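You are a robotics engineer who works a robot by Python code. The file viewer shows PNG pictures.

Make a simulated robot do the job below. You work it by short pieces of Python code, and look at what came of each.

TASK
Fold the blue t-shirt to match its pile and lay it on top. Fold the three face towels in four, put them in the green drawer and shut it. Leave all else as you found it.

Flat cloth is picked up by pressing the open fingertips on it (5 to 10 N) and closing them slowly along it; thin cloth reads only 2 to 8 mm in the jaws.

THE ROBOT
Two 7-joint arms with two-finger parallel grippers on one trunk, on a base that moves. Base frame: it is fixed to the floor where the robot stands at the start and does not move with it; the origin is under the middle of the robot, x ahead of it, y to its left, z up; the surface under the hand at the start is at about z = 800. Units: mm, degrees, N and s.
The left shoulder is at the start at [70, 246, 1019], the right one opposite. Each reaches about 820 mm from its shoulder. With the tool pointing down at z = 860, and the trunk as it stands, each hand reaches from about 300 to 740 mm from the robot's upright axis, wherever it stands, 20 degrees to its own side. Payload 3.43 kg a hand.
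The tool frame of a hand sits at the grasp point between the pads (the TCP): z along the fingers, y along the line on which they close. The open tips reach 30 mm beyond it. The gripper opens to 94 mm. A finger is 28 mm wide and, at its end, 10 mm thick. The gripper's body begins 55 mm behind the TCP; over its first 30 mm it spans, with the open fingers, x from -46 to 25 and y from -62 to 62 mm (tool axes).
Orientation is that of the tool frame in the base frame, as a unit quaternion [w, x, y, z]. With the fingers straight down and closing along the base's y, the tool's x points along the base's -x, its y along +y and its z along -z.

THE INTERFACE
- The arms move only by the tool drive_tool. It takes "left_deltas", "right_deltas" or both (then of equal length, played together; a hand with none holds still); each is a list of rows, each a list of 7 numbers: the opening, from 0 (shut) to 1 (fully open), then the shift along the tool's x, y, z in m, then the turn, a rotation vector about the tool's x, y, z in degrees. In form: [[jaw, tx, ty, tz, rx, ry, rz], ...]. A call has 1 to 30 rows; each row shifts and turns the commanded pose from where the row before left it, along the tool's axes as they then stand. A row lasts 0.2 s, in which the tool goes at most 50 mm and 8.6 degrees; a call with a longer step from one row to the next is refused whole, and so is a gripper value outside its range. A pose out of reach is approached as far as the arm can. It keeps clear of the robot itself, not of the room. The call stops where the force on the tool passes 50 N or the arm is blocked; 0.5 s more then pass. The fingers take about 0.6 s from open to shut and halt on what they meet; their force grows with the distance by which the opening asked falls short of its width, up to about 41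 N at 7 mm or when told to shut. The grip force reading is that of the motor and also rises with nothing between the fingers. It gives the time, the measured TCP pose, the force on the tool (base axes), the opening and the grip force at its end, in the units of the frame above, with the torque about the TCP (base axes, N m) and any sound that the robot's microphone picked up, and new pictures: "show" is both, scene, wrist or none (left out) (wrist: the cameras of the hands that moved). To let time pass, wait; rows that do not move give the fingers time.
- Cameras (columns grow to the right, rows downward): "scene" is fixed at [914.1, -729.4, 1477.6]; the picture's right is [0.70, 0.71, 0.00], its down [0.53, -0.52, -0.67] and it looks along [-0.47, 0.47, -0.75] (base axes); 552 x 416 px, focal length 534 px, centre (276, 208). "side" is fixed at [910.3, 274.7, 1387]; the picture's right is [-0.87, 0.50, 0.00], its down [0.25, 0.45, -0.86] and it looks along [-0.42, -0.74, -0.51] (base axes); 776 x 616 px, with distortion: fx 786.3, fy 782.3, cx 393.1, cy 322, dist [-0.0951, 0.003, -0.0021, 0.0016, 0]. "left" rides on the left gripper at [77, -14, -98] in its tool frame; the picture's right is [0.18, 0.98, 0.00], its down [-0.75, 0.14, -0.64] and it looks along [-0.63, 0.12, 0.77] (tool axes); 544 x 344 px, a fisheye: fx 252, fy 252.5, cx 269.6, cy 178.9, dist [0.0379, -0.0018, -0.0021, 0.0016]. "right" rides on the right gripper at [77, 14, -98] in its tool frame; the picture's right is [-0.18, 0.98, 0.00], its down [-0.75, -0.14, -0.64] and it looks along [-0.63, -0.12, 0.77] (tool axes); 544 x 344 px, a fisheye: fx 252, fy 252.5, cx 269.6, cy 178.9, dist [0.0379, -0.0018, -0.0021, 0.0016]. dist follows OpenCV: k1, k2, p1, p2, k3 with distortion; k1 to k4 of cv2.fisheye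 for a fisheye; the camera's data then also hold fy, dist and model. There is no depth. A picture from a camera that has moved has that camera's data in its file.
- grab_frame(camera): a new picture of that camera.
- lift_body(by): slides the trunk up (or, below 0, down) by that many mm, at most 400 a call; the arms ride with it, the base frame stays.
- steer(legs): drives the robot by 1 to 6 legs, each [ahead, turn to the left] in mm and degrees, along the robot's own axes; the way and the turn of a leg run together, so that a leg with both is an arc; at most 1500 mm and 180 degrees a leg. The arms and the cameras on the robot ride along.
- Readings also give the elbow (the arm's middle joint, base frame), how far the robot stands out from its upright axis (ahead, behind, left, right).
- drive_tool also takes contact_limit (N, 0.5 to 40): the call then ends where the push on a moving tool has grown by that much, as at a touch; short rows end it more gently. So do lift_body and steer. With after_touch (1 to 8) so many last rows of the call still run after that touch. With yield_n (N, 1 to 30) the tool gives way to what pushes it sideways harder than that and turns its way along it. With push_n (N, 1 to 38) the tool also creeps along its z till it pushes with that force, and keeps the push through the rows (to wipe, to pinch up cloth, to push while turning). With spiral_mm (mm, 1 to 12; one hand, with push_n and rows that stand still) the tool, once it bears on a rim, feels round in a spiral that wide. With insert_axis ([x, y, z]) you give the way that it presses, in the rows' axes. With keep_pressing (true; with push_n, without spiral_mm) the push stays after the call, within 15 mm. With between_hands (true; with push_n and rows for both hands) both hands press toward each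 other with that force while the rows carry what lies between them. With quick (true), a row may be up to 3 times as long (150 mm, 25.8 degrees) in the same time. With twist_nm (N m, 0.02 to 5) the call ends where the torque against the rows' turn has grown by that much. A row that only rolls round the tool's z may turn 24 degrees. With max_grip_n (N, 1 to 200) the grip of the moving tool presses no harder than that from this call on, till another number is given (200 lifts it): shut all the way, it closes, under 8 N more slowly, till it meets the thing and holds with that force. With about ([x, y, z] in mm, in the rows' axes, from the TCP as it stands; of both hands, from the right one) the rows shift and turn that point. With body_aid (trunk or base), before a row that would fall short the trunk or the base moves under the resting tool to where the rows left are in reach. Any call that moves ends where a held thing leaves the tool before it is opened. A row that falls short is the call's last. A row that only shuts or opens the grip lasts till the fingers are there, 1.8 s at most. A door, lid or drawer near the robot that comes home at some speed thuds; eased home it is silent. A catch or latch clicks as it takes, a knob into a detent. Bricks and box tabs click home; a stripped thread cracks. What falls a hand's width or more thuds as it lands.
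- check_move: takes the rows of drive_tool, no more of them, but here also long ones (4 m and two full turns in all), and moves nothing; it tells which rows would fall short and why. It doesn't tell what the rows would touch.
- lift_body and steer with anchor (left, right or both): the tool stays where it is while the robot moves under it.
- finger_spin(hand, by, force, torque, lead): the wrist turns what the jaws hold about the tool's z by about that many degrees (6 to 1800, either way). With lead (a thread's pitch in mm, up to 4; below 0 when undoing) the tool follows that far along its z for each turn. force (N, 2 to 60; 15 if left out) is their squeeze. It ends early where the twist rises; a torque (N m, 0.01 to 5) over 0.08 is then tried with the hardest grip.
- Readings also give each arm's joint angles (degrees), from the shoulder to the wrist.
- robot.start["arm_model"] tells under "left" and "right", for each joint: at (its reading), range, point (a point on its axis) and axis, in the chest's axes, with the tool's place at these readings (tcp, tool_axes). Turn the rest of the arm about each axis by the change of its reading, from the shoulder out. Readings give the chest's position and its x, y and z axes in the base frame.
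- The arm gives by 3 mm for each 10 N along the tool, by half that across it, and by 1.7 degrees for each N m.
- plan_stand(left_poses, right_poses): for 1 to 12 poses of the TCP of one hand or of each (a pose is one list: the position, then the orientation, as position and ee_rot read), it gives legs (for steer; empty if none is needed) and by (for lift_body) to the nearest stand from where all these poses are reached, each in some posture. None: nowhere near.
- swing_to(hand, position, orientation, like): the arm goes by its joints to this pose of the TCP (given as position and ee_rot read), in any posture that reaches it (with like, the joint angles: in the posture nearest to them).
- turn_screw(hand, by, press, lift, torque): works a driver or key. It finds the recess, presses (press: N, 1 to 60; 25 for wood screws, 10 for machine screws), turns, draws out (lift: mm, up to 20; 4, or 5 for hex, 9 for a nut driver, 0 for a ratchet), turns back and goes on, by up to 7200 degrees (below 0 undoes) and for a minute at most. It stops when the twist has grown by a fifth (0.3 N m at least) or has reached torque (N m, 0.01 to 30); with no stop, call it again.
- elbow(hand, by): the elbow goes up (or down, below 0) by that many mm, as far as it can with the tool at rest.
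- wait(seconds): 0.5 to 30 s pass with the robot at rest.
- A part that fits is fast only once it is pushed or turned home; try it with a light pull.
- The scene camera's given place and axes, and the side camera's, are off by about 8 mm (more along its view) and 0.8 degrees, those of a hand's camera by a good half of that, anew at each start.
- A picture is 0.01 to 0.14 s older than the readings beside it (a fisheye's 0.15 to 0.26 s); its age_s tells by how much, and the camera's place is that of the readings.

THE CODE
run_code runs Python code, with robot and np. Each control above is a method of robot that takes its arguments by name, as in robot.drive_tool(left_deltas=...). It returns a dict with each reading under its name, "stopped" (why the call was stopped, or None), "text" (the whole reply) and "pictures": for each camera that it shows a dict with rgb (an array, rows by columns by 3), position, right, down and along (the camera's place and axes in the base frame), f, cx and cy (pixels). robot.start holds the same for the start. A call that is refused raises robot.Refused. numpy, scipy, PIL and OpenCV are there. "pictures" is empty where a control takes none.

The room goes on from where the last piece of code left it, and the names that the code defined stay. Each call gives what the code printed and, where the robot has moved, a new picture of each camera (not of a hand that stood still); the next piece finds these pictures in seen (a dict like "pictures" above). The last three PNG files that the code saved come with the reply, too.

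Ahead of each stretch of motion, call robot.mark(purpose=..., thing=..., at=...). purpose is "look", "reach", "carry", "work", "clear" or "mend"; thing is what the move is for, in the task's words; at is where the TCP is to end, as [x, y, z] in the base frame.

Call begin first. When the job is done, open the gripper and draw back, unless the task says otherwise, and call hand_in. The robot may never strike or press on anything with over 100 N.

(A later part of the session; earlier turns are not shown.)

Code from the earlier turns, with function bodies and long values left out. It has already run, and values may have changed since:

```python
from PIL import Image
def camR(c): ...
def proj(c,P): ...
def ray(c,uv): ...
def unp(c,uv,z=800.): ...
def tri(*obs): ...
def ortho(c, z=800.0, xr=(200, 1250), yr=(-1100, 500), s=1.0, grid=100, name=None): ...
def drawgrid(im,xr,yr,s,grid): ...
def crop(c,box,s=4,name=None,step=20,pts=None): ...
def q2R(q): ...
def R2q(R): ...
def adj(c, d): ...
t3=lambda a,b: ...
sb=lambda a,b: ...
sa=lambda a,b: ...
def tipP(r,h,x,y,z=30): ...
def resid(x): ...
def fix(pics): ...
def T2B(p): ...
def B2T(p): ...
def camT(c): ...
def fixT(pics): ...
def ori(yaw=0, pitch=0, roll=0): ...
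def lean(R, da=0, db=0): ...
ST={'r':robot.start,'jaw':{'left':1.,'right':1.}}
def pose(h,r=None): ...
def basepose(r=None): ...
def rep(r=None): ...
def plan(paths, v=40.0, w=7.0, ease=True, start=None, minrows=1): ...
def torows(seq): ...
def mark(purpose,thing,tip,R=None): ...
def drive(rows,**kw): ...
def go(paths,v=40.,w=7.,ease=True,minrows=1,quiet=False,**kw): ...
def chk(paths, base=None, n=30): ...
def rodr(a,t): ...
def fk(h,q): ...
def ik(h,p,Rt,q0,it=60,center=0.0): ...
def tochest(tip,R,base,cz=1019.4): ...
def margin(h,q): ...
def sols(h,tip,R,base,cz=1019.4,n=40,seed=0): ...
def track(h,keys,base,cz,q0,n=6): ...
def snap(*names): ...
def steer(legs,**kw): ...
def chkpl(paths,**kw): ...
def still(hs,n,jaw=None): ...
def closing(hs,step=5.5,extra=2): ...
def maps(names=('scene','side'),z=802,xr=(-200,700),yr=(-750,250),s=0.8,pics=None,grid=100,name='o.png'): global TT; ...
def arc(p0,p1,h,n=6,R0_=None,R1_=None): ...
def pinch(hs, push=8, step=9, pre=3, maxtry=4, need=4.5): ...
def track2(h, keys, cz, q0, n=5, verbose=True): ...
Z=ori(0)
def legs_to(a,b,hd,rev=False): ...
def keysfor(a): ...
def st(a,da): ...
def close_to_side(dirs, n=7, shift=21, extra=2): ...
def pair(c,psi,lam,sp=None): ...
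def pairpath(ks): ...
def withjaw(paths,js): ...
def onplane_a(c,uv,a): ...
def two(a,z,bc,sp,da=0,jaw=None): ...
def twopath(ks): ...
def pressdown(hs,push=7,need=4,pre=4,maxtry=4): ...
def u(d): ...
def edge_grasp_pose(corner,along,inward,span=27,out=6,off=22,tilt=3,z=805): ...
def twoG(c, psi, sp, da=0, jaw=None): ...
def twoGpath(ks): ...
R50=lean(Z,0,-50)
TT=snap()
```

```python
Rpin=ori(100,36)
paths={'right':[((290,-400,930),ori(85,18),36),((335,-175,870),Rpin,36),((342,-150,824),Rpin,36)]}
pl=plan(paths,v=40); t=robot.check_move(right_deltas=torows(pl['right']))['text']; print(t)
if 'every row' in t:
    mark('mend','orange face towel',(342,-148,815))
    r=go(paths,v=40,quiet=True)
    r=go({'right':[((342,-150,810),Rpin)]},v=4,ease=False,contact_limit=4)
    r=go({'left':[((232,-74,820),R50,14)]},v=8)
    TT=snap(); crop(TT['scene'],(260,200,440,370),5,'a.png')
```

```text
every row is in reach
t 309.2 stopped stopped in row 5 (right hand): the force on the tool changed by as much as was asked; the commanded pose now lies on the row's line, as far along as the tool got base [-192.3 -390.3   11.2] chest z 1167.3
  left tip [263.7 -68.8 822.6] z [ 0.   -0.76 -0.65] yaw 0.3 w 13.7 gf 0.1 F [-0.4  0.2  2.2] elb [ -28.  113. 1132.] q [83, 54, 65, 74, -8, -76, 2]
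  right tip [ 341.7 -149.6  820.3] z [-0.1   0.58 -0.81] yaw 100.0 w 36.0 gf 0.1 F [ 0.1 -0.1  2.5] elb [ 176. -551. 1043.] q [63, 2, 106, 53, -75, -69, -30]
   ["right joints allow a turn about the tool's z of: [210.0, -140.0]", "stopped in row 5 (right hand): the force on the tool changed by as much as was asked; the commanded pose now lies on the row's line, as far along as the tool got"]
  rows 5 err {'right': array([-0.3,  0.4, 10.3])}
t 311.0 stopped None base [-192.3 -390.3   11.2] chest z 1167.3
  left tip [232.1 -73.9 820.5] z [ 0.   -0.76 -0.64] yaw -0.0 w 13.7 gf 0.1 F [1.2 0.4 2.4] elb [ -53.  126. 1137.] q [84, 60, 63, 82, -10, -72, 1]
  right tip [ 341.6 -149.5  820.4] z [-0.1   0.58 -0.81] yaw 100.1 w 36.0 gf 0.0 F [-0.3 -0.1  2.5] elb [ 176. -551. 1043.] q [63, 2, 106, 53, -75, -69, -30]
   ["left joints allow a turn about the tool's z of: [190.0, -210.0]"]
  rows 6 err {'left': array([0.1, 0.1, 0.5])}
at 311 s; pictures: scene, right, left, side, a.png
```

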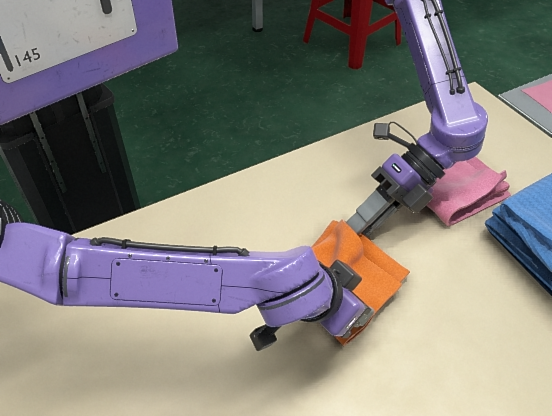

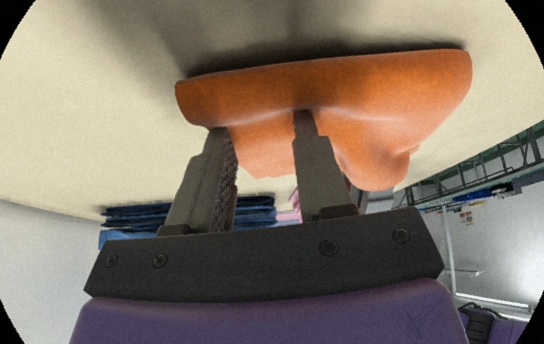

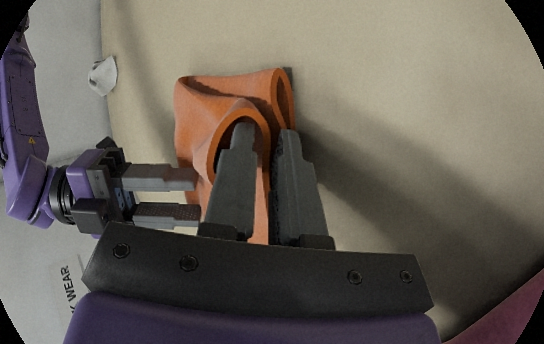

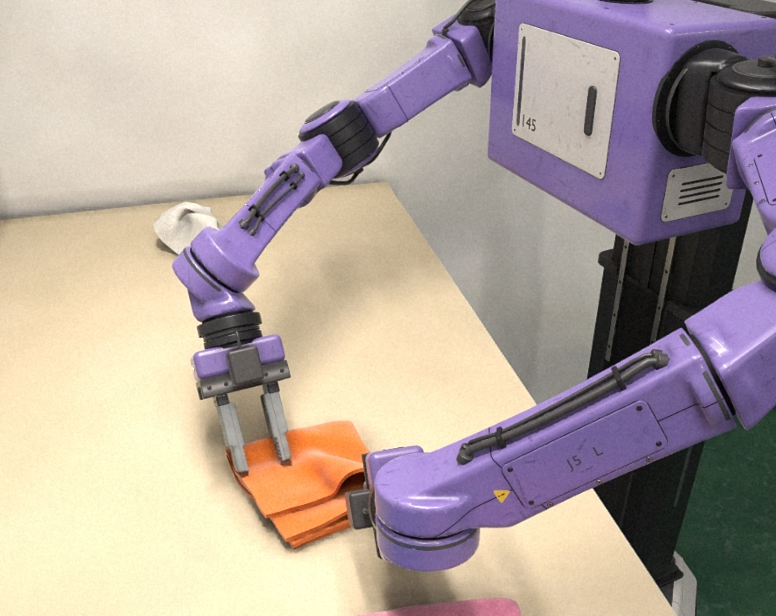

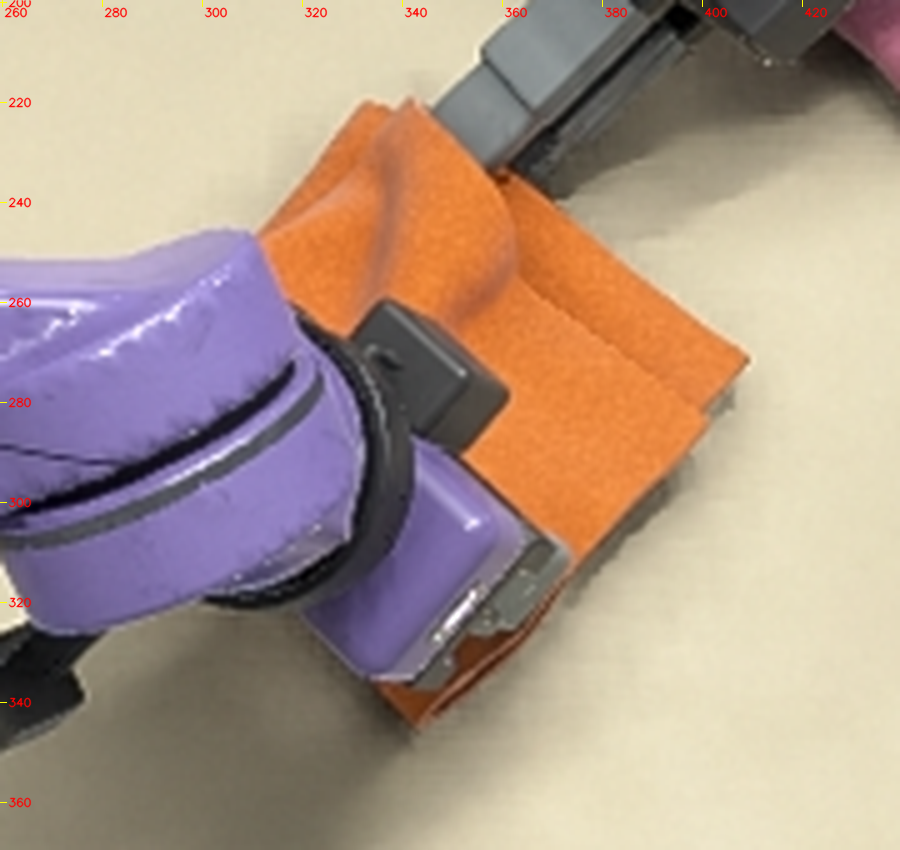

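```python
mark('clear','orange face towel',(230,0,930))
r=go({'left':[((230,-48,830),R50,14),((230,-25,855),R50,14)]},v=16,ease=False,quiet=True)
r=go({'left':[((240,-20,900),lean(Z,0,-30),20),((255,-50,935),lean(Z,0,-10),30)],'right':[((340,-175,870),Rpin,36),((310,-300,925),ori(90,15),36)]},v=36)
TT=snap(); crop(TT['scene'],(260,200,440,370),5,'a.png')
maps(('scene','side','left'),z=818,xr=(150,400),yr=(-260,0),s=2,grid=50,pics=TT)
```

```text
t 315.0 stopped None base [-192.3 -390.3   11.2] chest z 1167.2
  left tip [255.3 -49.9 934.9] z [ 0.   -0.18 -0.98] yaw -0.0 w 30.2 gf 0.1 F [-0.3  0.3  0.3] elb [ -46.  117. 1229.] q [115, 56, 56, 101, -45, -84, 50]
  right tip [ 310.5 -299.9  924.3] z [ 0.    0.26 -0.97] yaw 90.2 w 36.2 gf 0.1 F [-0.6 -0.5 -0.6] elb [ 205. -675. 1126.] q [80, 27, 97, 94, -67, -94, 14]
   ["left joints allow a turn about the tool's z of: [230.0, -200.0]", "right joints allow a turn about the tool's z of: [230.0, -190.0]"]
  rows 9 err {'left': array([ 0.3,  0.1, -0.1]), 'right': array([ 0.5,  0.1, -0.7])}
at 315 s; pictures: scene, right, left, side, a.png, o.png
```

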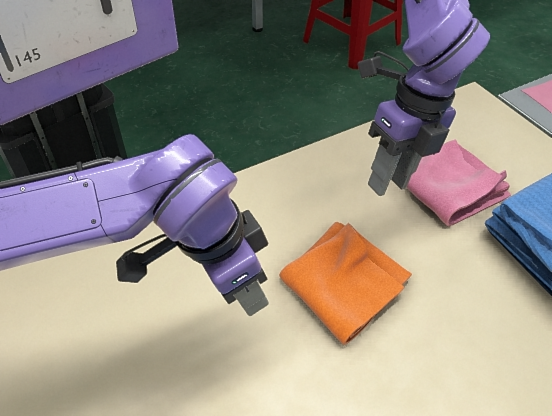

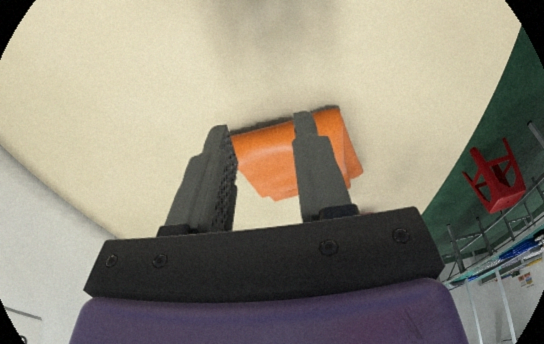

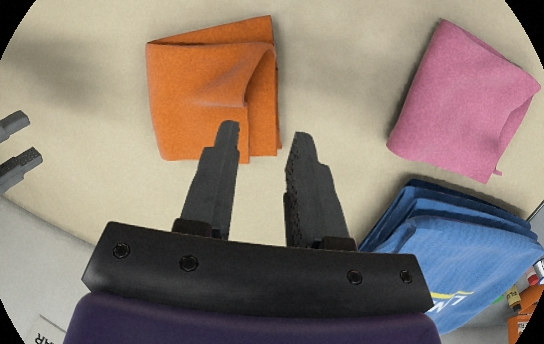

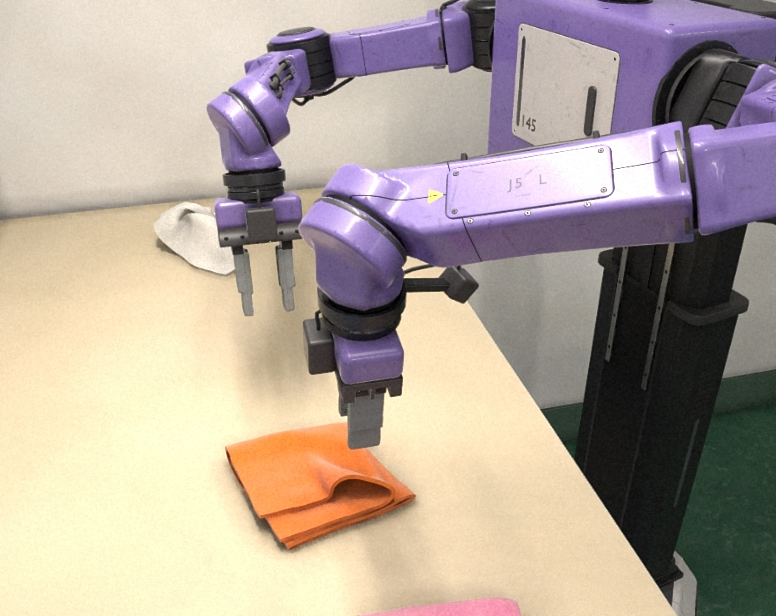

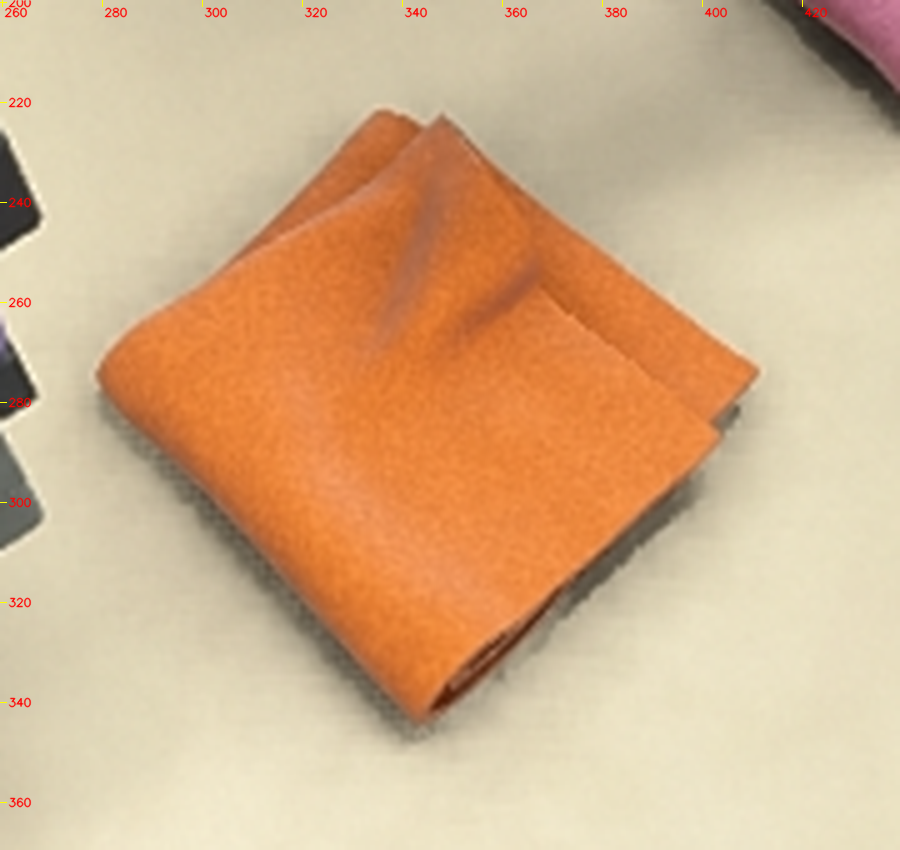

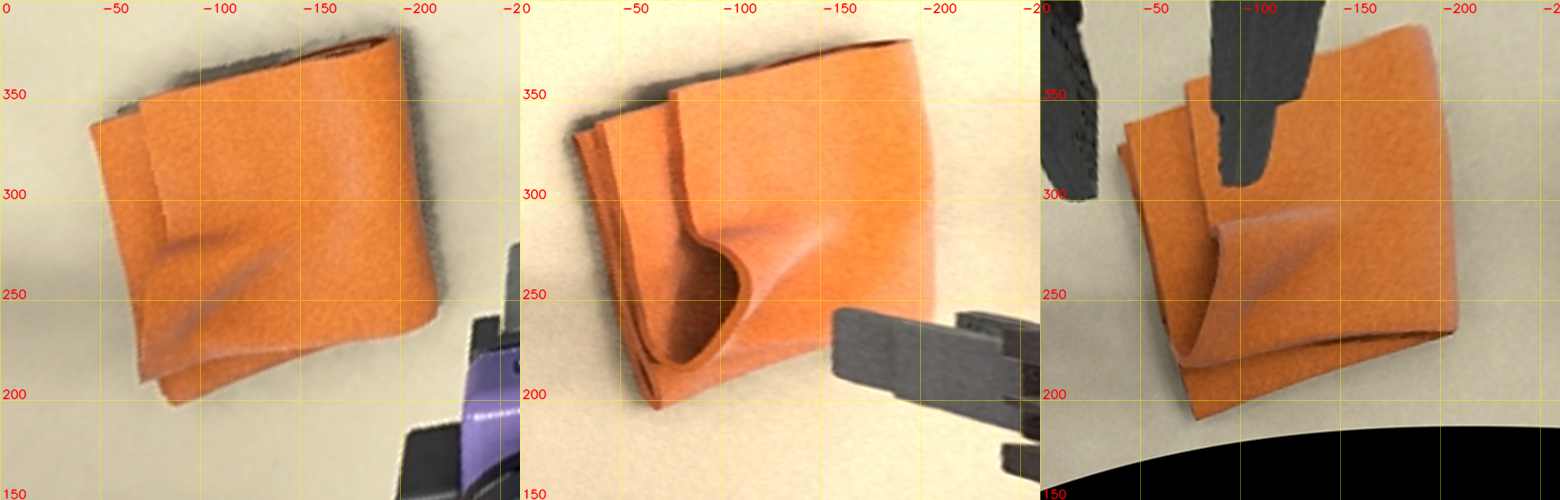

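```python
mark('reach','white face towel',(360,-668,805))
r=steer([[0,-46]])
TT=snap()
maps(('left','right','side'),z=805,xr=(280,540),yr=(-940,-610),s=1.65,grid=50,pics=TT)
crop(TT['side'],(140,185,260,290),9,'a.png')
```

```text
t 317.6 stopped None base [-193.  -392.9  -34.6] chest z 1167.2
  left tip [ 365.6 -471.6  934.4] z [-0.13 -0.13 -0.98] yaw -45.7 w 30.2 gf 0.1 F [-0.4  0.4  0. ] elb [ 274. -141. 1230.] q [115, 56, 56, 101, -45, -84, 49]
  right tip [ 226.2 -686.7  924. ] z [ 0.18  0.18 -0.97] yaw 44.4 w 36.2 gf 0.0 F [-1.2 -0.5 -0.6] elb [-116. -875. 1126.] q [81, 27, 96, 94, -67, -93, 15]
at 318 s; pictures: scene, right, left, side, o.png, a.png
```

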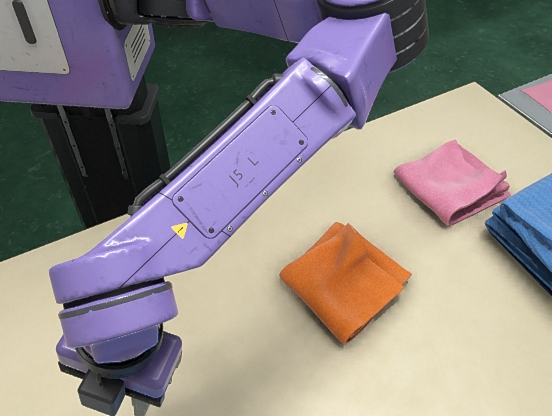

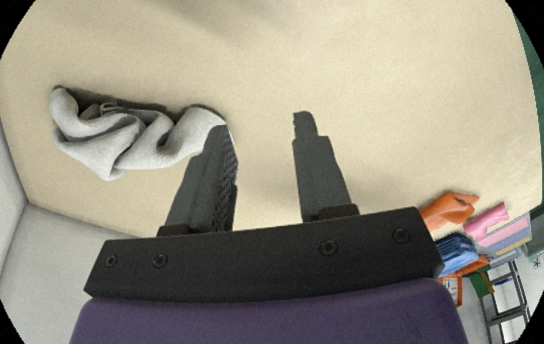

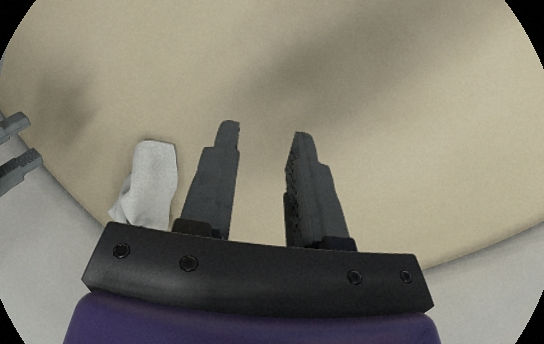

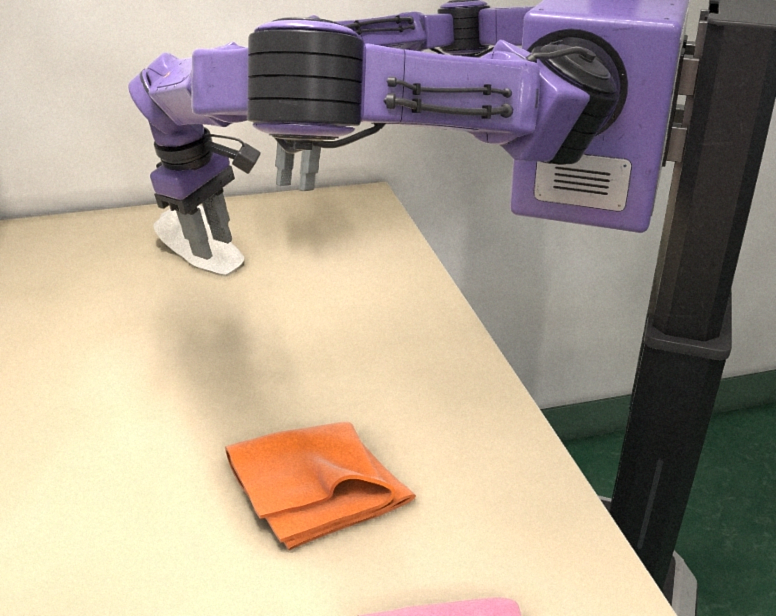

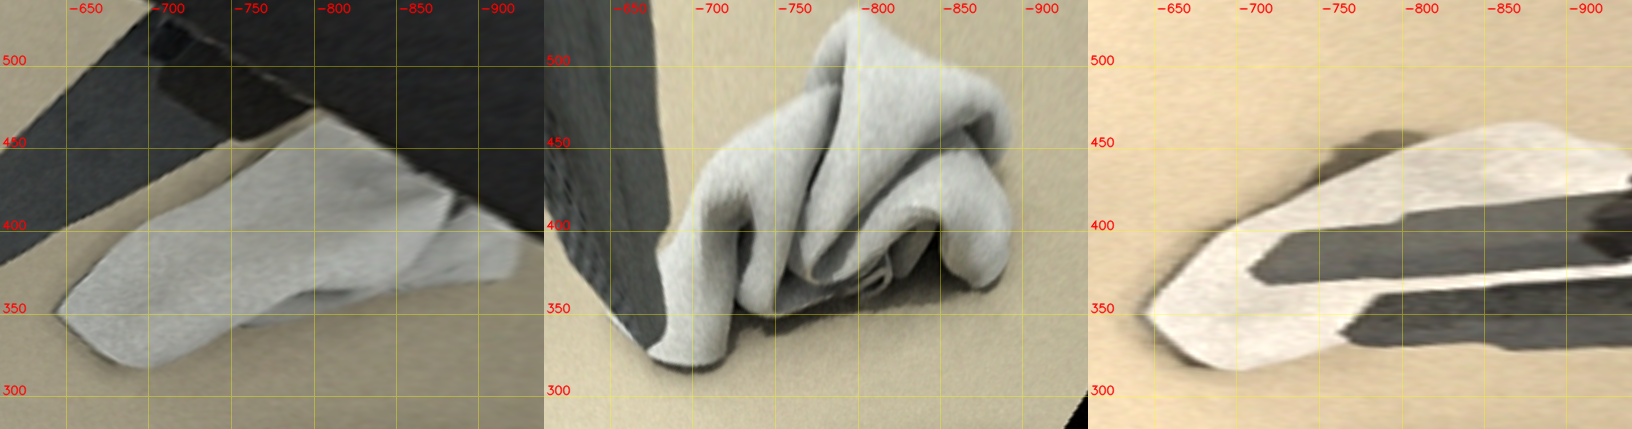

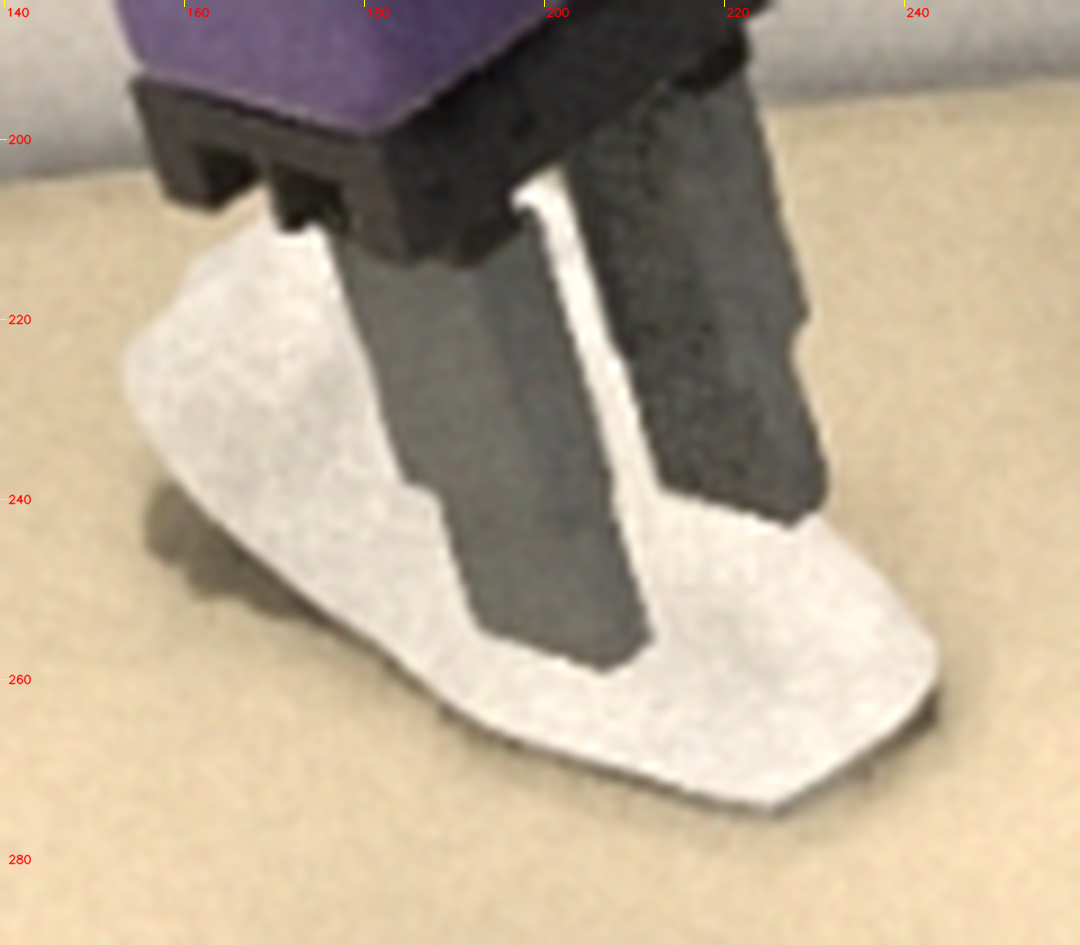

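```python
cE,RE_,jE=edge_grasp_pose((351,-643),-45,-135)
paths={'left':[(cE+[0,40,85],ori(-45),jE),(cE+[0,0,28],RE_,jE),(cE,RE_,jE)],'right':[((120,-745,945),ori(55,8),33),((70,-770,950),ori(60),33),((65,-772,950),ori(60),33)]}
chkpl(paths,v=34); r=go(paths,v=34)
mark('work','white face towel',cE+u(-135)*13)
r=pressdown(['left'])
r=drive(close_to_side({'left':u(-135)},n=5,shift=14,extra=1),push_n=7); rep()
```

```text
10 every row is in reach
t 320.3 stopped None base [-192.9 -393.   -34.6] chest z 1167.8
  left tip [ 358.8 -666.3  805.5] z [-0.04 -0.03 -1.  ] yaw -45.1 w 33.1 gf 0.1 F [-0.5 -0.   1.2] elb [ 258. -368. 1154.] q [90, 11, 60, 55, -47, -76, 50]
  right tip [  64.5 -772.3  949.7] z [ 0.  0. -1.] yaw 59.9 w 33.1 gf 0.1 F [-0.9  0.1  0.4] elb [-235. -923. 1162.] q [88, 54, 93, 120, -54, -111, 8]
   ["left joints allow a turn about the tool's z of: [230.0, -150.0]", "right joints allow a turn about the tool's z of: [260.0, -210.0]"]
  rows 10 err {'left': array([-0.4, -0.4,  0.5]), 'right': array([-0.5, -0.3, -0.3])}
  press {'left': 4.1} {'left': array([ 359. , -666.5,  803.4])}
t 327.4 stopped None base [-192.9 -393.   -34.6] chest z 1167.8
  left tip [ 349.6 -675.8  803.5] z [-0.03 -0.04 -1.  ] yaw -44.8 w 7.2 gf 8.3 F [0.7 1.6 6.5] elb [ 254. -376. 1154.] q [90, 9, 59, 55, -47, -75, 51]
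  right tip [  64.2 -771.9  950.2] z [ 0.  0. -1.] yaw 59.9 w 33.1 gf 0.0 F [-0.6 -0.4 -0.1] elb [-235. -923. 1162.] q [88, 54, 93, 120, -54, -111, 8]
   ['left_mean force: [1.3, 1.49, 6.52]', 'right_mean force: [-0.92, -0.14, 0.0]', "left joints allow a turn about the tool's z of: [230.0, -150.0]"]
at 327 s; pictures: scene, right, left, side
```

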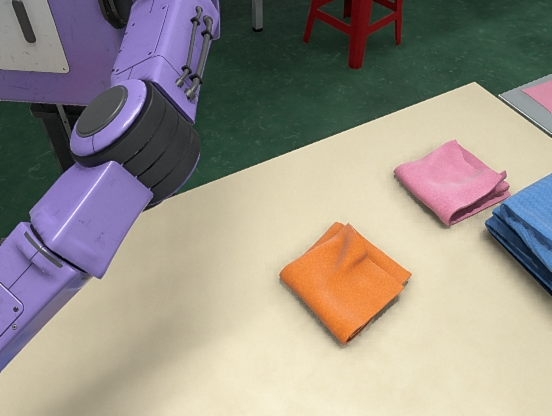

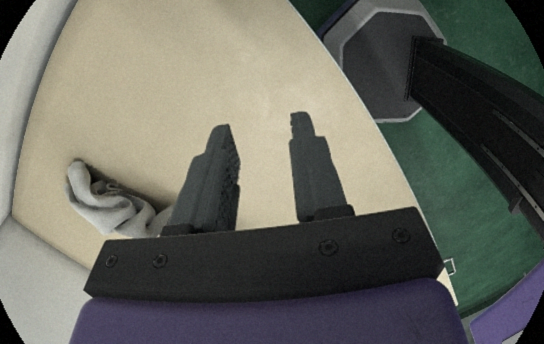

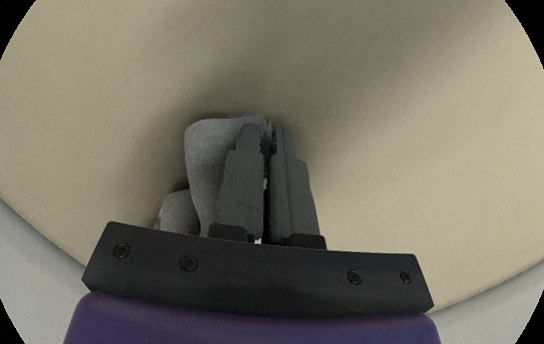

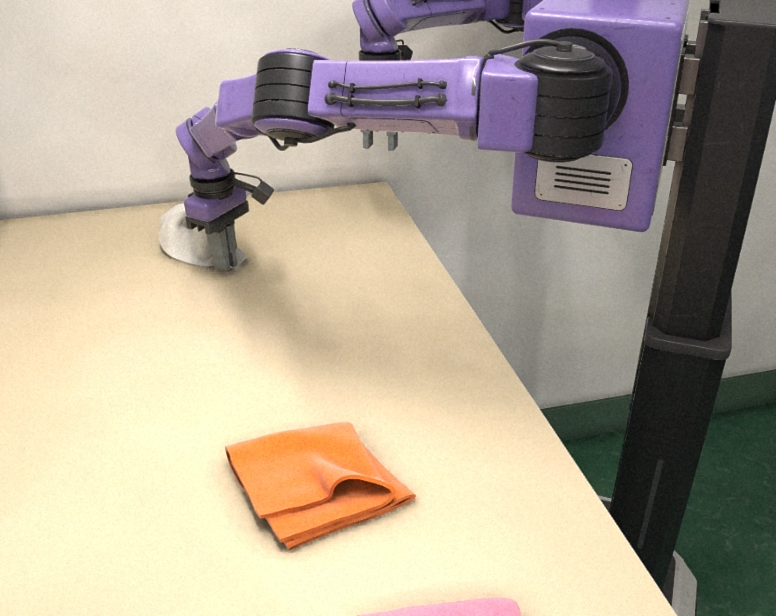

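```python
mark('work','white face towel',(280,-650,1205))
paths={'left':[((345,-680,900),ori(-45)),((315,-670,1070),ori(-48)),((280,-650,1205),ori(-52))]}
chkpl(paths,v=40); r=go(paths,v=40)
TT=snap()
```

```text
12 every row is in reach
t 330.5 stopped None base [-192.9 -393.   -34.6] chest z 1167.9
  left tip [ 282.7 -650.4 1201.7] z [-0.01 -0.   -1.  ] yaw -52.2 w 6.7 gf 6.8 F [-0.4  0.2 -0.8] elb [ 208. -330. 1349.] q [131, 12, 68, 62, -7, -123, 71]
  right tip [  64.8 -772.4  949.8] z [ 0.  0. -1.] yaw 59.9 w 33.1 gf 0.0 F [-1.1 -0.   0.2] elb [-235. -923. 1162.] q [88, 54, 93, 120, -54, -111, 8]
   ["left joints allow a turn about the tool's z of: [280.0, -130.0]"]
  rows 12 err {'left': array([ 2.7, -0.4, -3.3])}
at 330 s; pictures: scene, left, side
```

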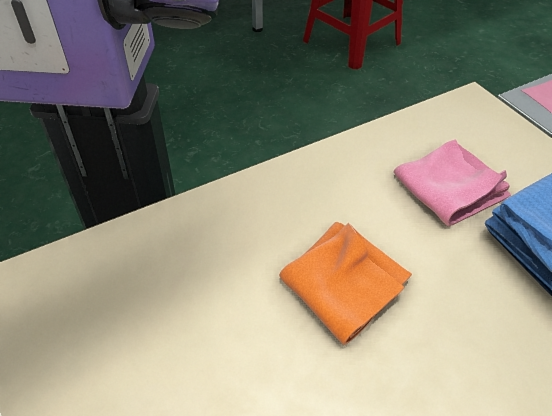

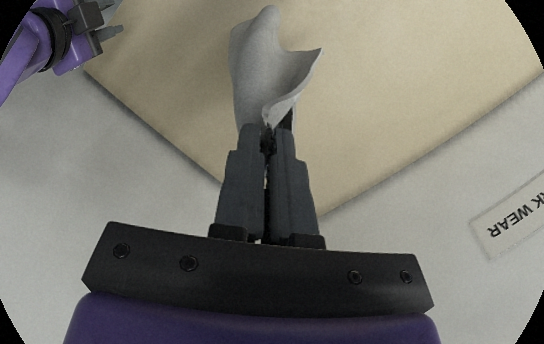

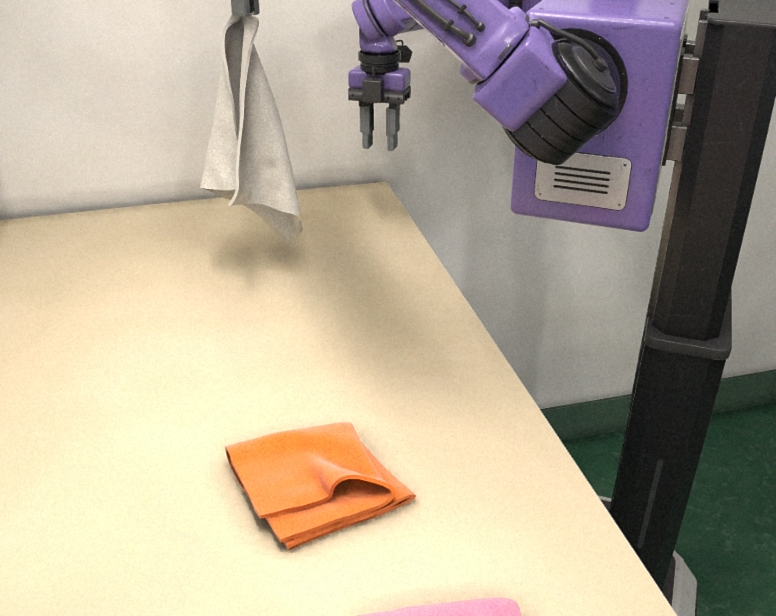

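```python
rep()
```

```text
t 330.5 stopped None base [-192.9 -393.   -34.6] chest z 1167.9
  left tip [ 282.7 -650.4 1201.7] z [-0.01 -0.   -1.  ] yaw -52.2 w 6.7 gf 6.8 F [-0.4  0.2 -0.8] elb [ 208. -330. 1349.] q [131, 12, 68, 62, -7, -123, 71]
  right tip [  64.8 -772.4  949.8] z [ 0.  0. -1.] yaw 59.9 w 33.1 gf 0.0 F [-1.1 -0.   0.2] elb [-235. -923. 1162.] q [88, 54, 93, 120, -54, -111, 8]
   ["left joints allow a turn about the tool's z of: [280.0, -130.0]"]
at 330 s; pictures: none, as the robot has not moved
```

```python
S=snap()
Image.fromarray(S['side']['rgb']).save('side.png'); Image.fromarray(S['scene']['rgb']).resize((1104,832),Image.LANCZOS).save('scene.png')
Image.fromarray(np.vstack([S['left']['rgb'],S['right']['rgb']])).resize((816,1032),Image.LANCZOS).save('hands.png')
for k in S: print(k,S[k]['position'])
```

```text
scene [ 629.12976853 -453.21056688 1472.30228042]
side [ 364.08940272  504.96745196 1386.36393323]
left [ 226.42718911 -594.96324652 1329.48335538]
right [  13.0863984  -830.64370362 1078.22497461]
at 334 s; pictures: side.png, scene.png, hands.png
```

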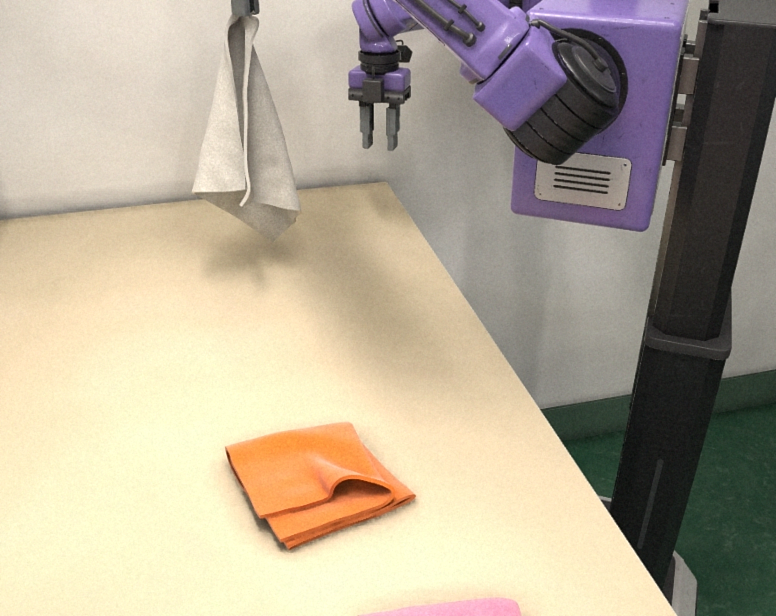

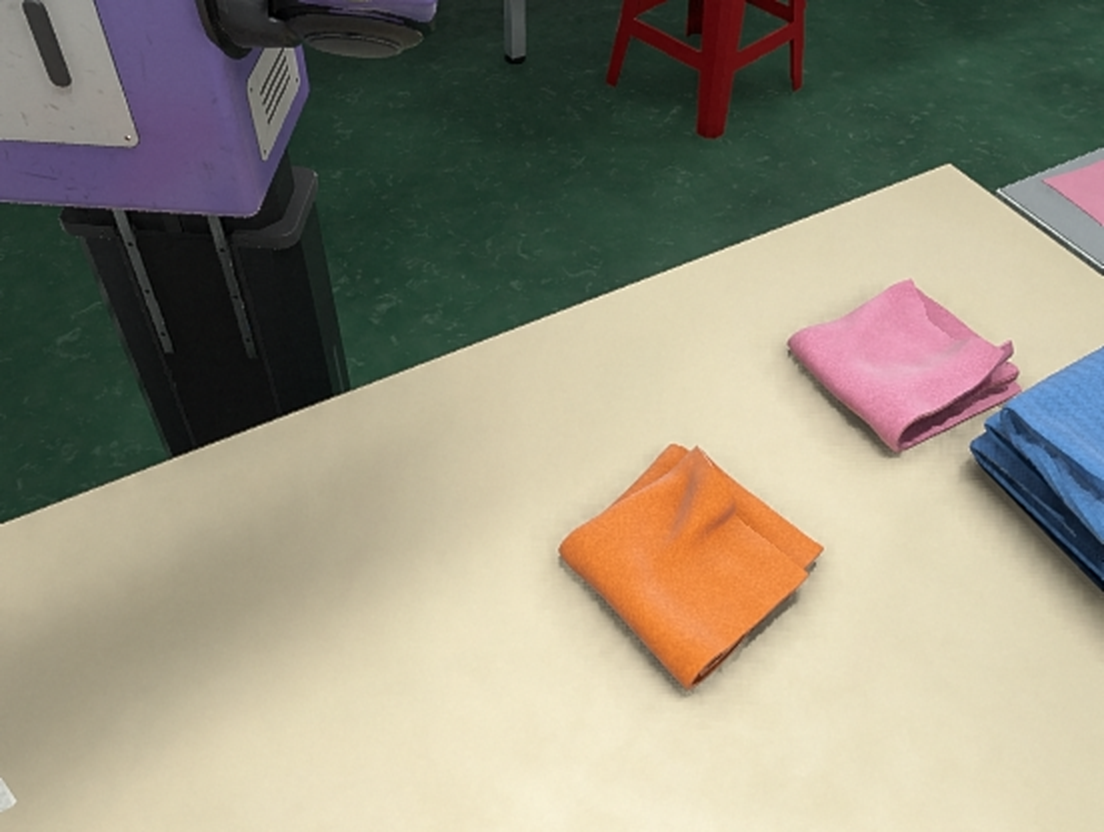

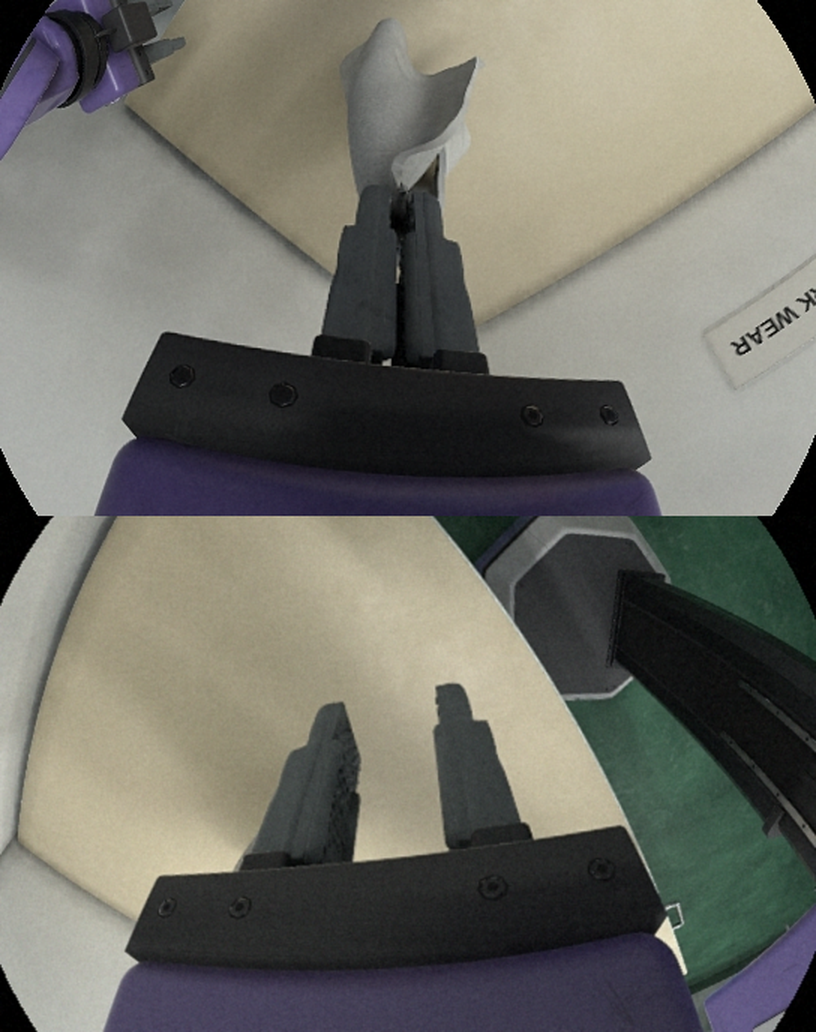

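```python
crop(S['side'],(170,0,330,260),4,'c1.png'); crop(S['left'],(200,0,350,150),6,'c2.png')
print(tri((S['side'],(243,205)),(S['left'],(319,39))))
print(tri((S['side'],(193,192)),(S['left'],(319,39))))
print(tri((S['side'],(273,240)),(S['left'],(228,43))))
print(tri((S['side'],(299,210)),(S['left'],(258,13))))
for z in (900,910,920,930,940):
    p=unp(S['side'],(193,192),z); print(z,p.round(),np.linalg.norm(p-pose('left')[0]).round(),proj(S['left'],p).round())
```

```text
(array([ 313.1, -577.5,  947.5]), array([0.2, 0.2]))
(array([ 346.3, -580.4,  965.1]), array([36.6, 36.6]))
(array([ 247.3, -710.7,  824. ]), array([15.8, 15.8]))
(array([ 227.3, -621.7,  912.3]), array([0.5, 0.5]))
900 [ 385. -775.  900.] 342.0 [255. 132.]
910 [ 385. -749.  910.] 324.0 [265. 126.]
920 [ 384. -723.  920.] 308.0 [275. 120.]
930 [ 384. -696.  930.] 293.0 [287. 114.]
940 [ 383. -670.  940.] 281.0 [299. 107.]
at 334 s; pictures: c1.png, c2.png
```

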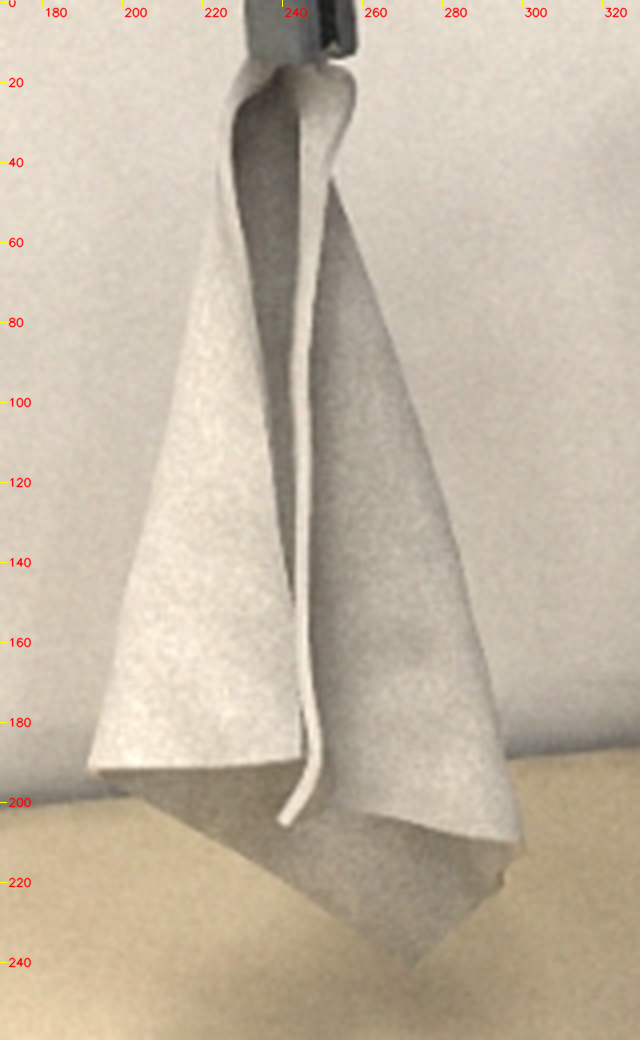

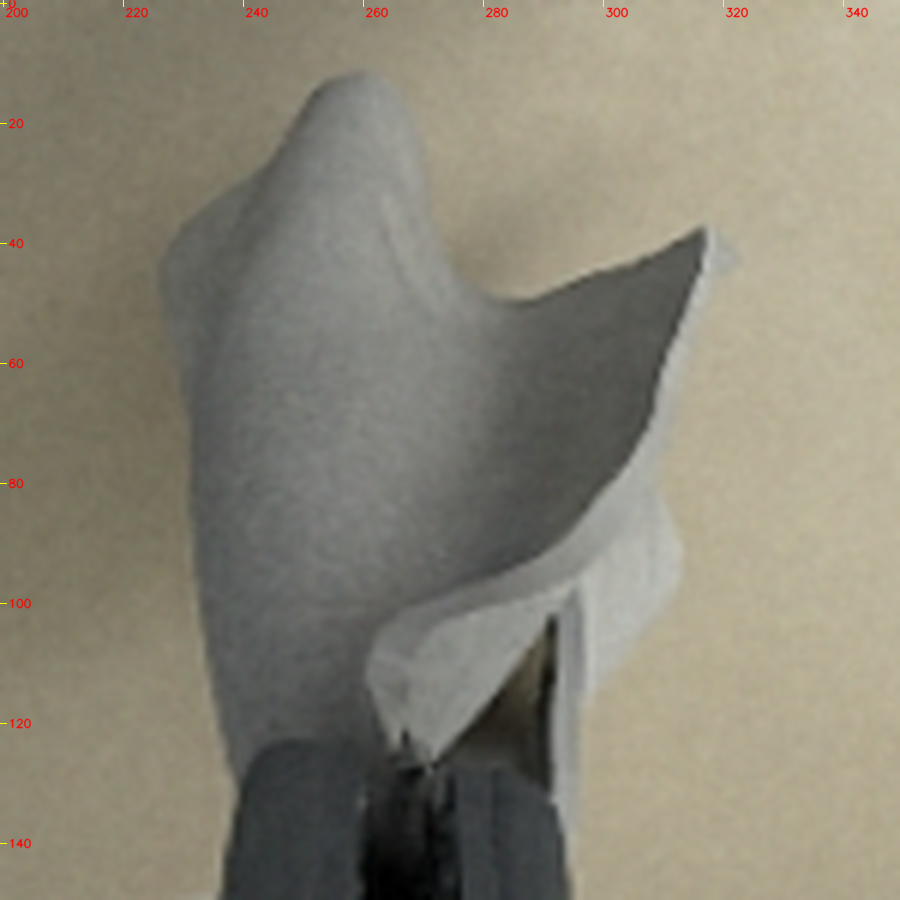

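```python
d=u(110); p0=np.array([330,-715,800.])
Rl=ori(-162)
ks=[((322,-700,1200),ori(-140),0),(p0+d*20+[0,0,392],Rl,0),(p0+d*100+[0,0,355],Rl,0),(p0+d*200+[0,0,290],Rl,0),(p0+d*300+[0,0,200],Rl,0),(p0+d*375+[0,0,120],ori(-150),0),(p0+d*410+[0,0,80],ori(-135),0)]
print([np.round(k[0]) for k in ks], ST['jaw'])
chkpl({'left':ks[:4]},v=30); chkpl({'left':ks},v=45,w=8.4)
```

```text
[array([ 322, -700, 1200]), array([ 323., -696., 1192.]), array([ 296., -621., 1155.]), array([ 262., -527., 1090.]), array([ 227., -433., 1000.]), array([ 202., -363.,  920.]), array([ 190., -330.,  880.])] {'left': 0.0, 'right': 0.35106382978723405}
25 every row is in reach
27 left hand would fall short: row 24, 25, 26, 27 (row 24: joint 4 at its end (1 is at the shoulder); short by 5.0 mm and 0.0 degrees; the last pose is in reach with the trunk moved by -250.0 mm; with body_aid the robot looks for a place from which the rows are in reach)
at 337 s; pictures: scene, side
```

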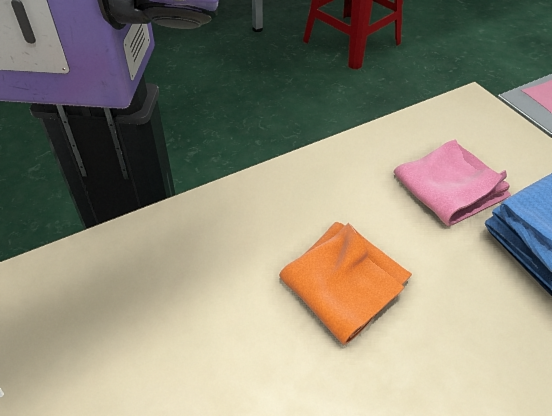

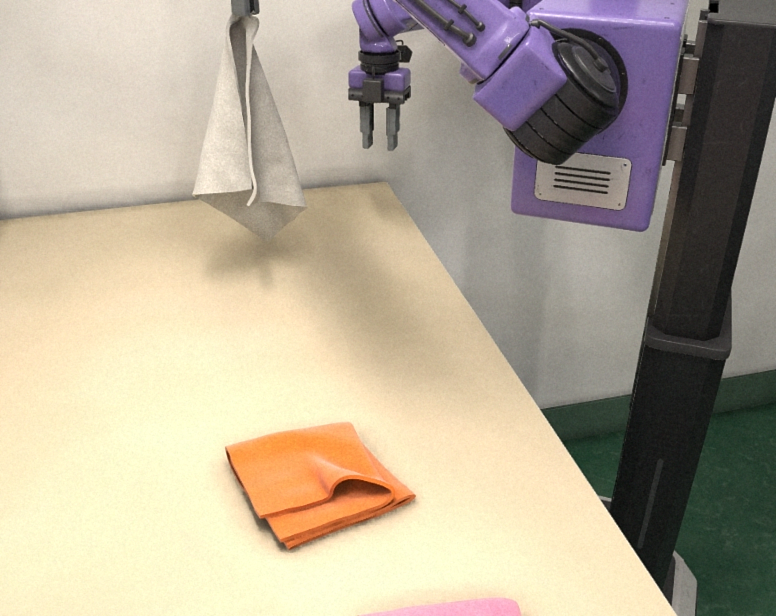

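```python
d=u(103); p0=np.array([330,-720,800.])
Rl=ori(-168)
ks=[((322,-705,1200),ori(-148),0),(p0+d*20+[0,0,392],Rl,0),(p0+d*100+[0,0,355],Rl,0),(p0+d*200+[0,0,290],Rl,0),(p0+d*300+[0,0,200],Rl,0),(p0+d*370+[0,0,120],ori(-156),0),(p0+d*400+[0,0,80],ori(-143),0)]
pl=plan({'left':ks},v=45,w=8.4); t=robot.check_move(left_deltas=torows(pl['left']))['text']; print(t)
if 'every row' in t:
    mark('work','white face towel',ks[-1][0]); go({'left':ks},v=34,w=7.5)
    S=snap(); maps(('scene','side'),xr=(0,600),yr=(-850,-150),s=1.0,pics=S)
```

```text
every row is in reach
t 348.8 stopped None base [-192.9 -393.   -34.6] chest z 1166.9
  left tip [ 239.  -328.4  882.2] z [ 0.    0.01 -1.  ] yaw -143.3 w 3.8 gf 41.1 F [ 0.2 -0.1 -0.5] elb [ 186.   -3. 1160.] q [81, 91, 84, 142, -72, -98, -28]
  right tip [  64.9 -772.3  949.7] z [ 0.  0. -1.] yaw 59.9 w 33.1 gf 0.1 F [-0.9 -0.   0.3] elb [-235. -923. 1161.] q [88, 54, 93, 120, -54, -111, 8]
   ["left joints allow a turn about the tool's z of: [140.0, -200.0]"]
  rows 32 err {'left': array([-1. ,  1.8,  2.2])}
at 349 s; pictures: scene, left, side, o.png
```

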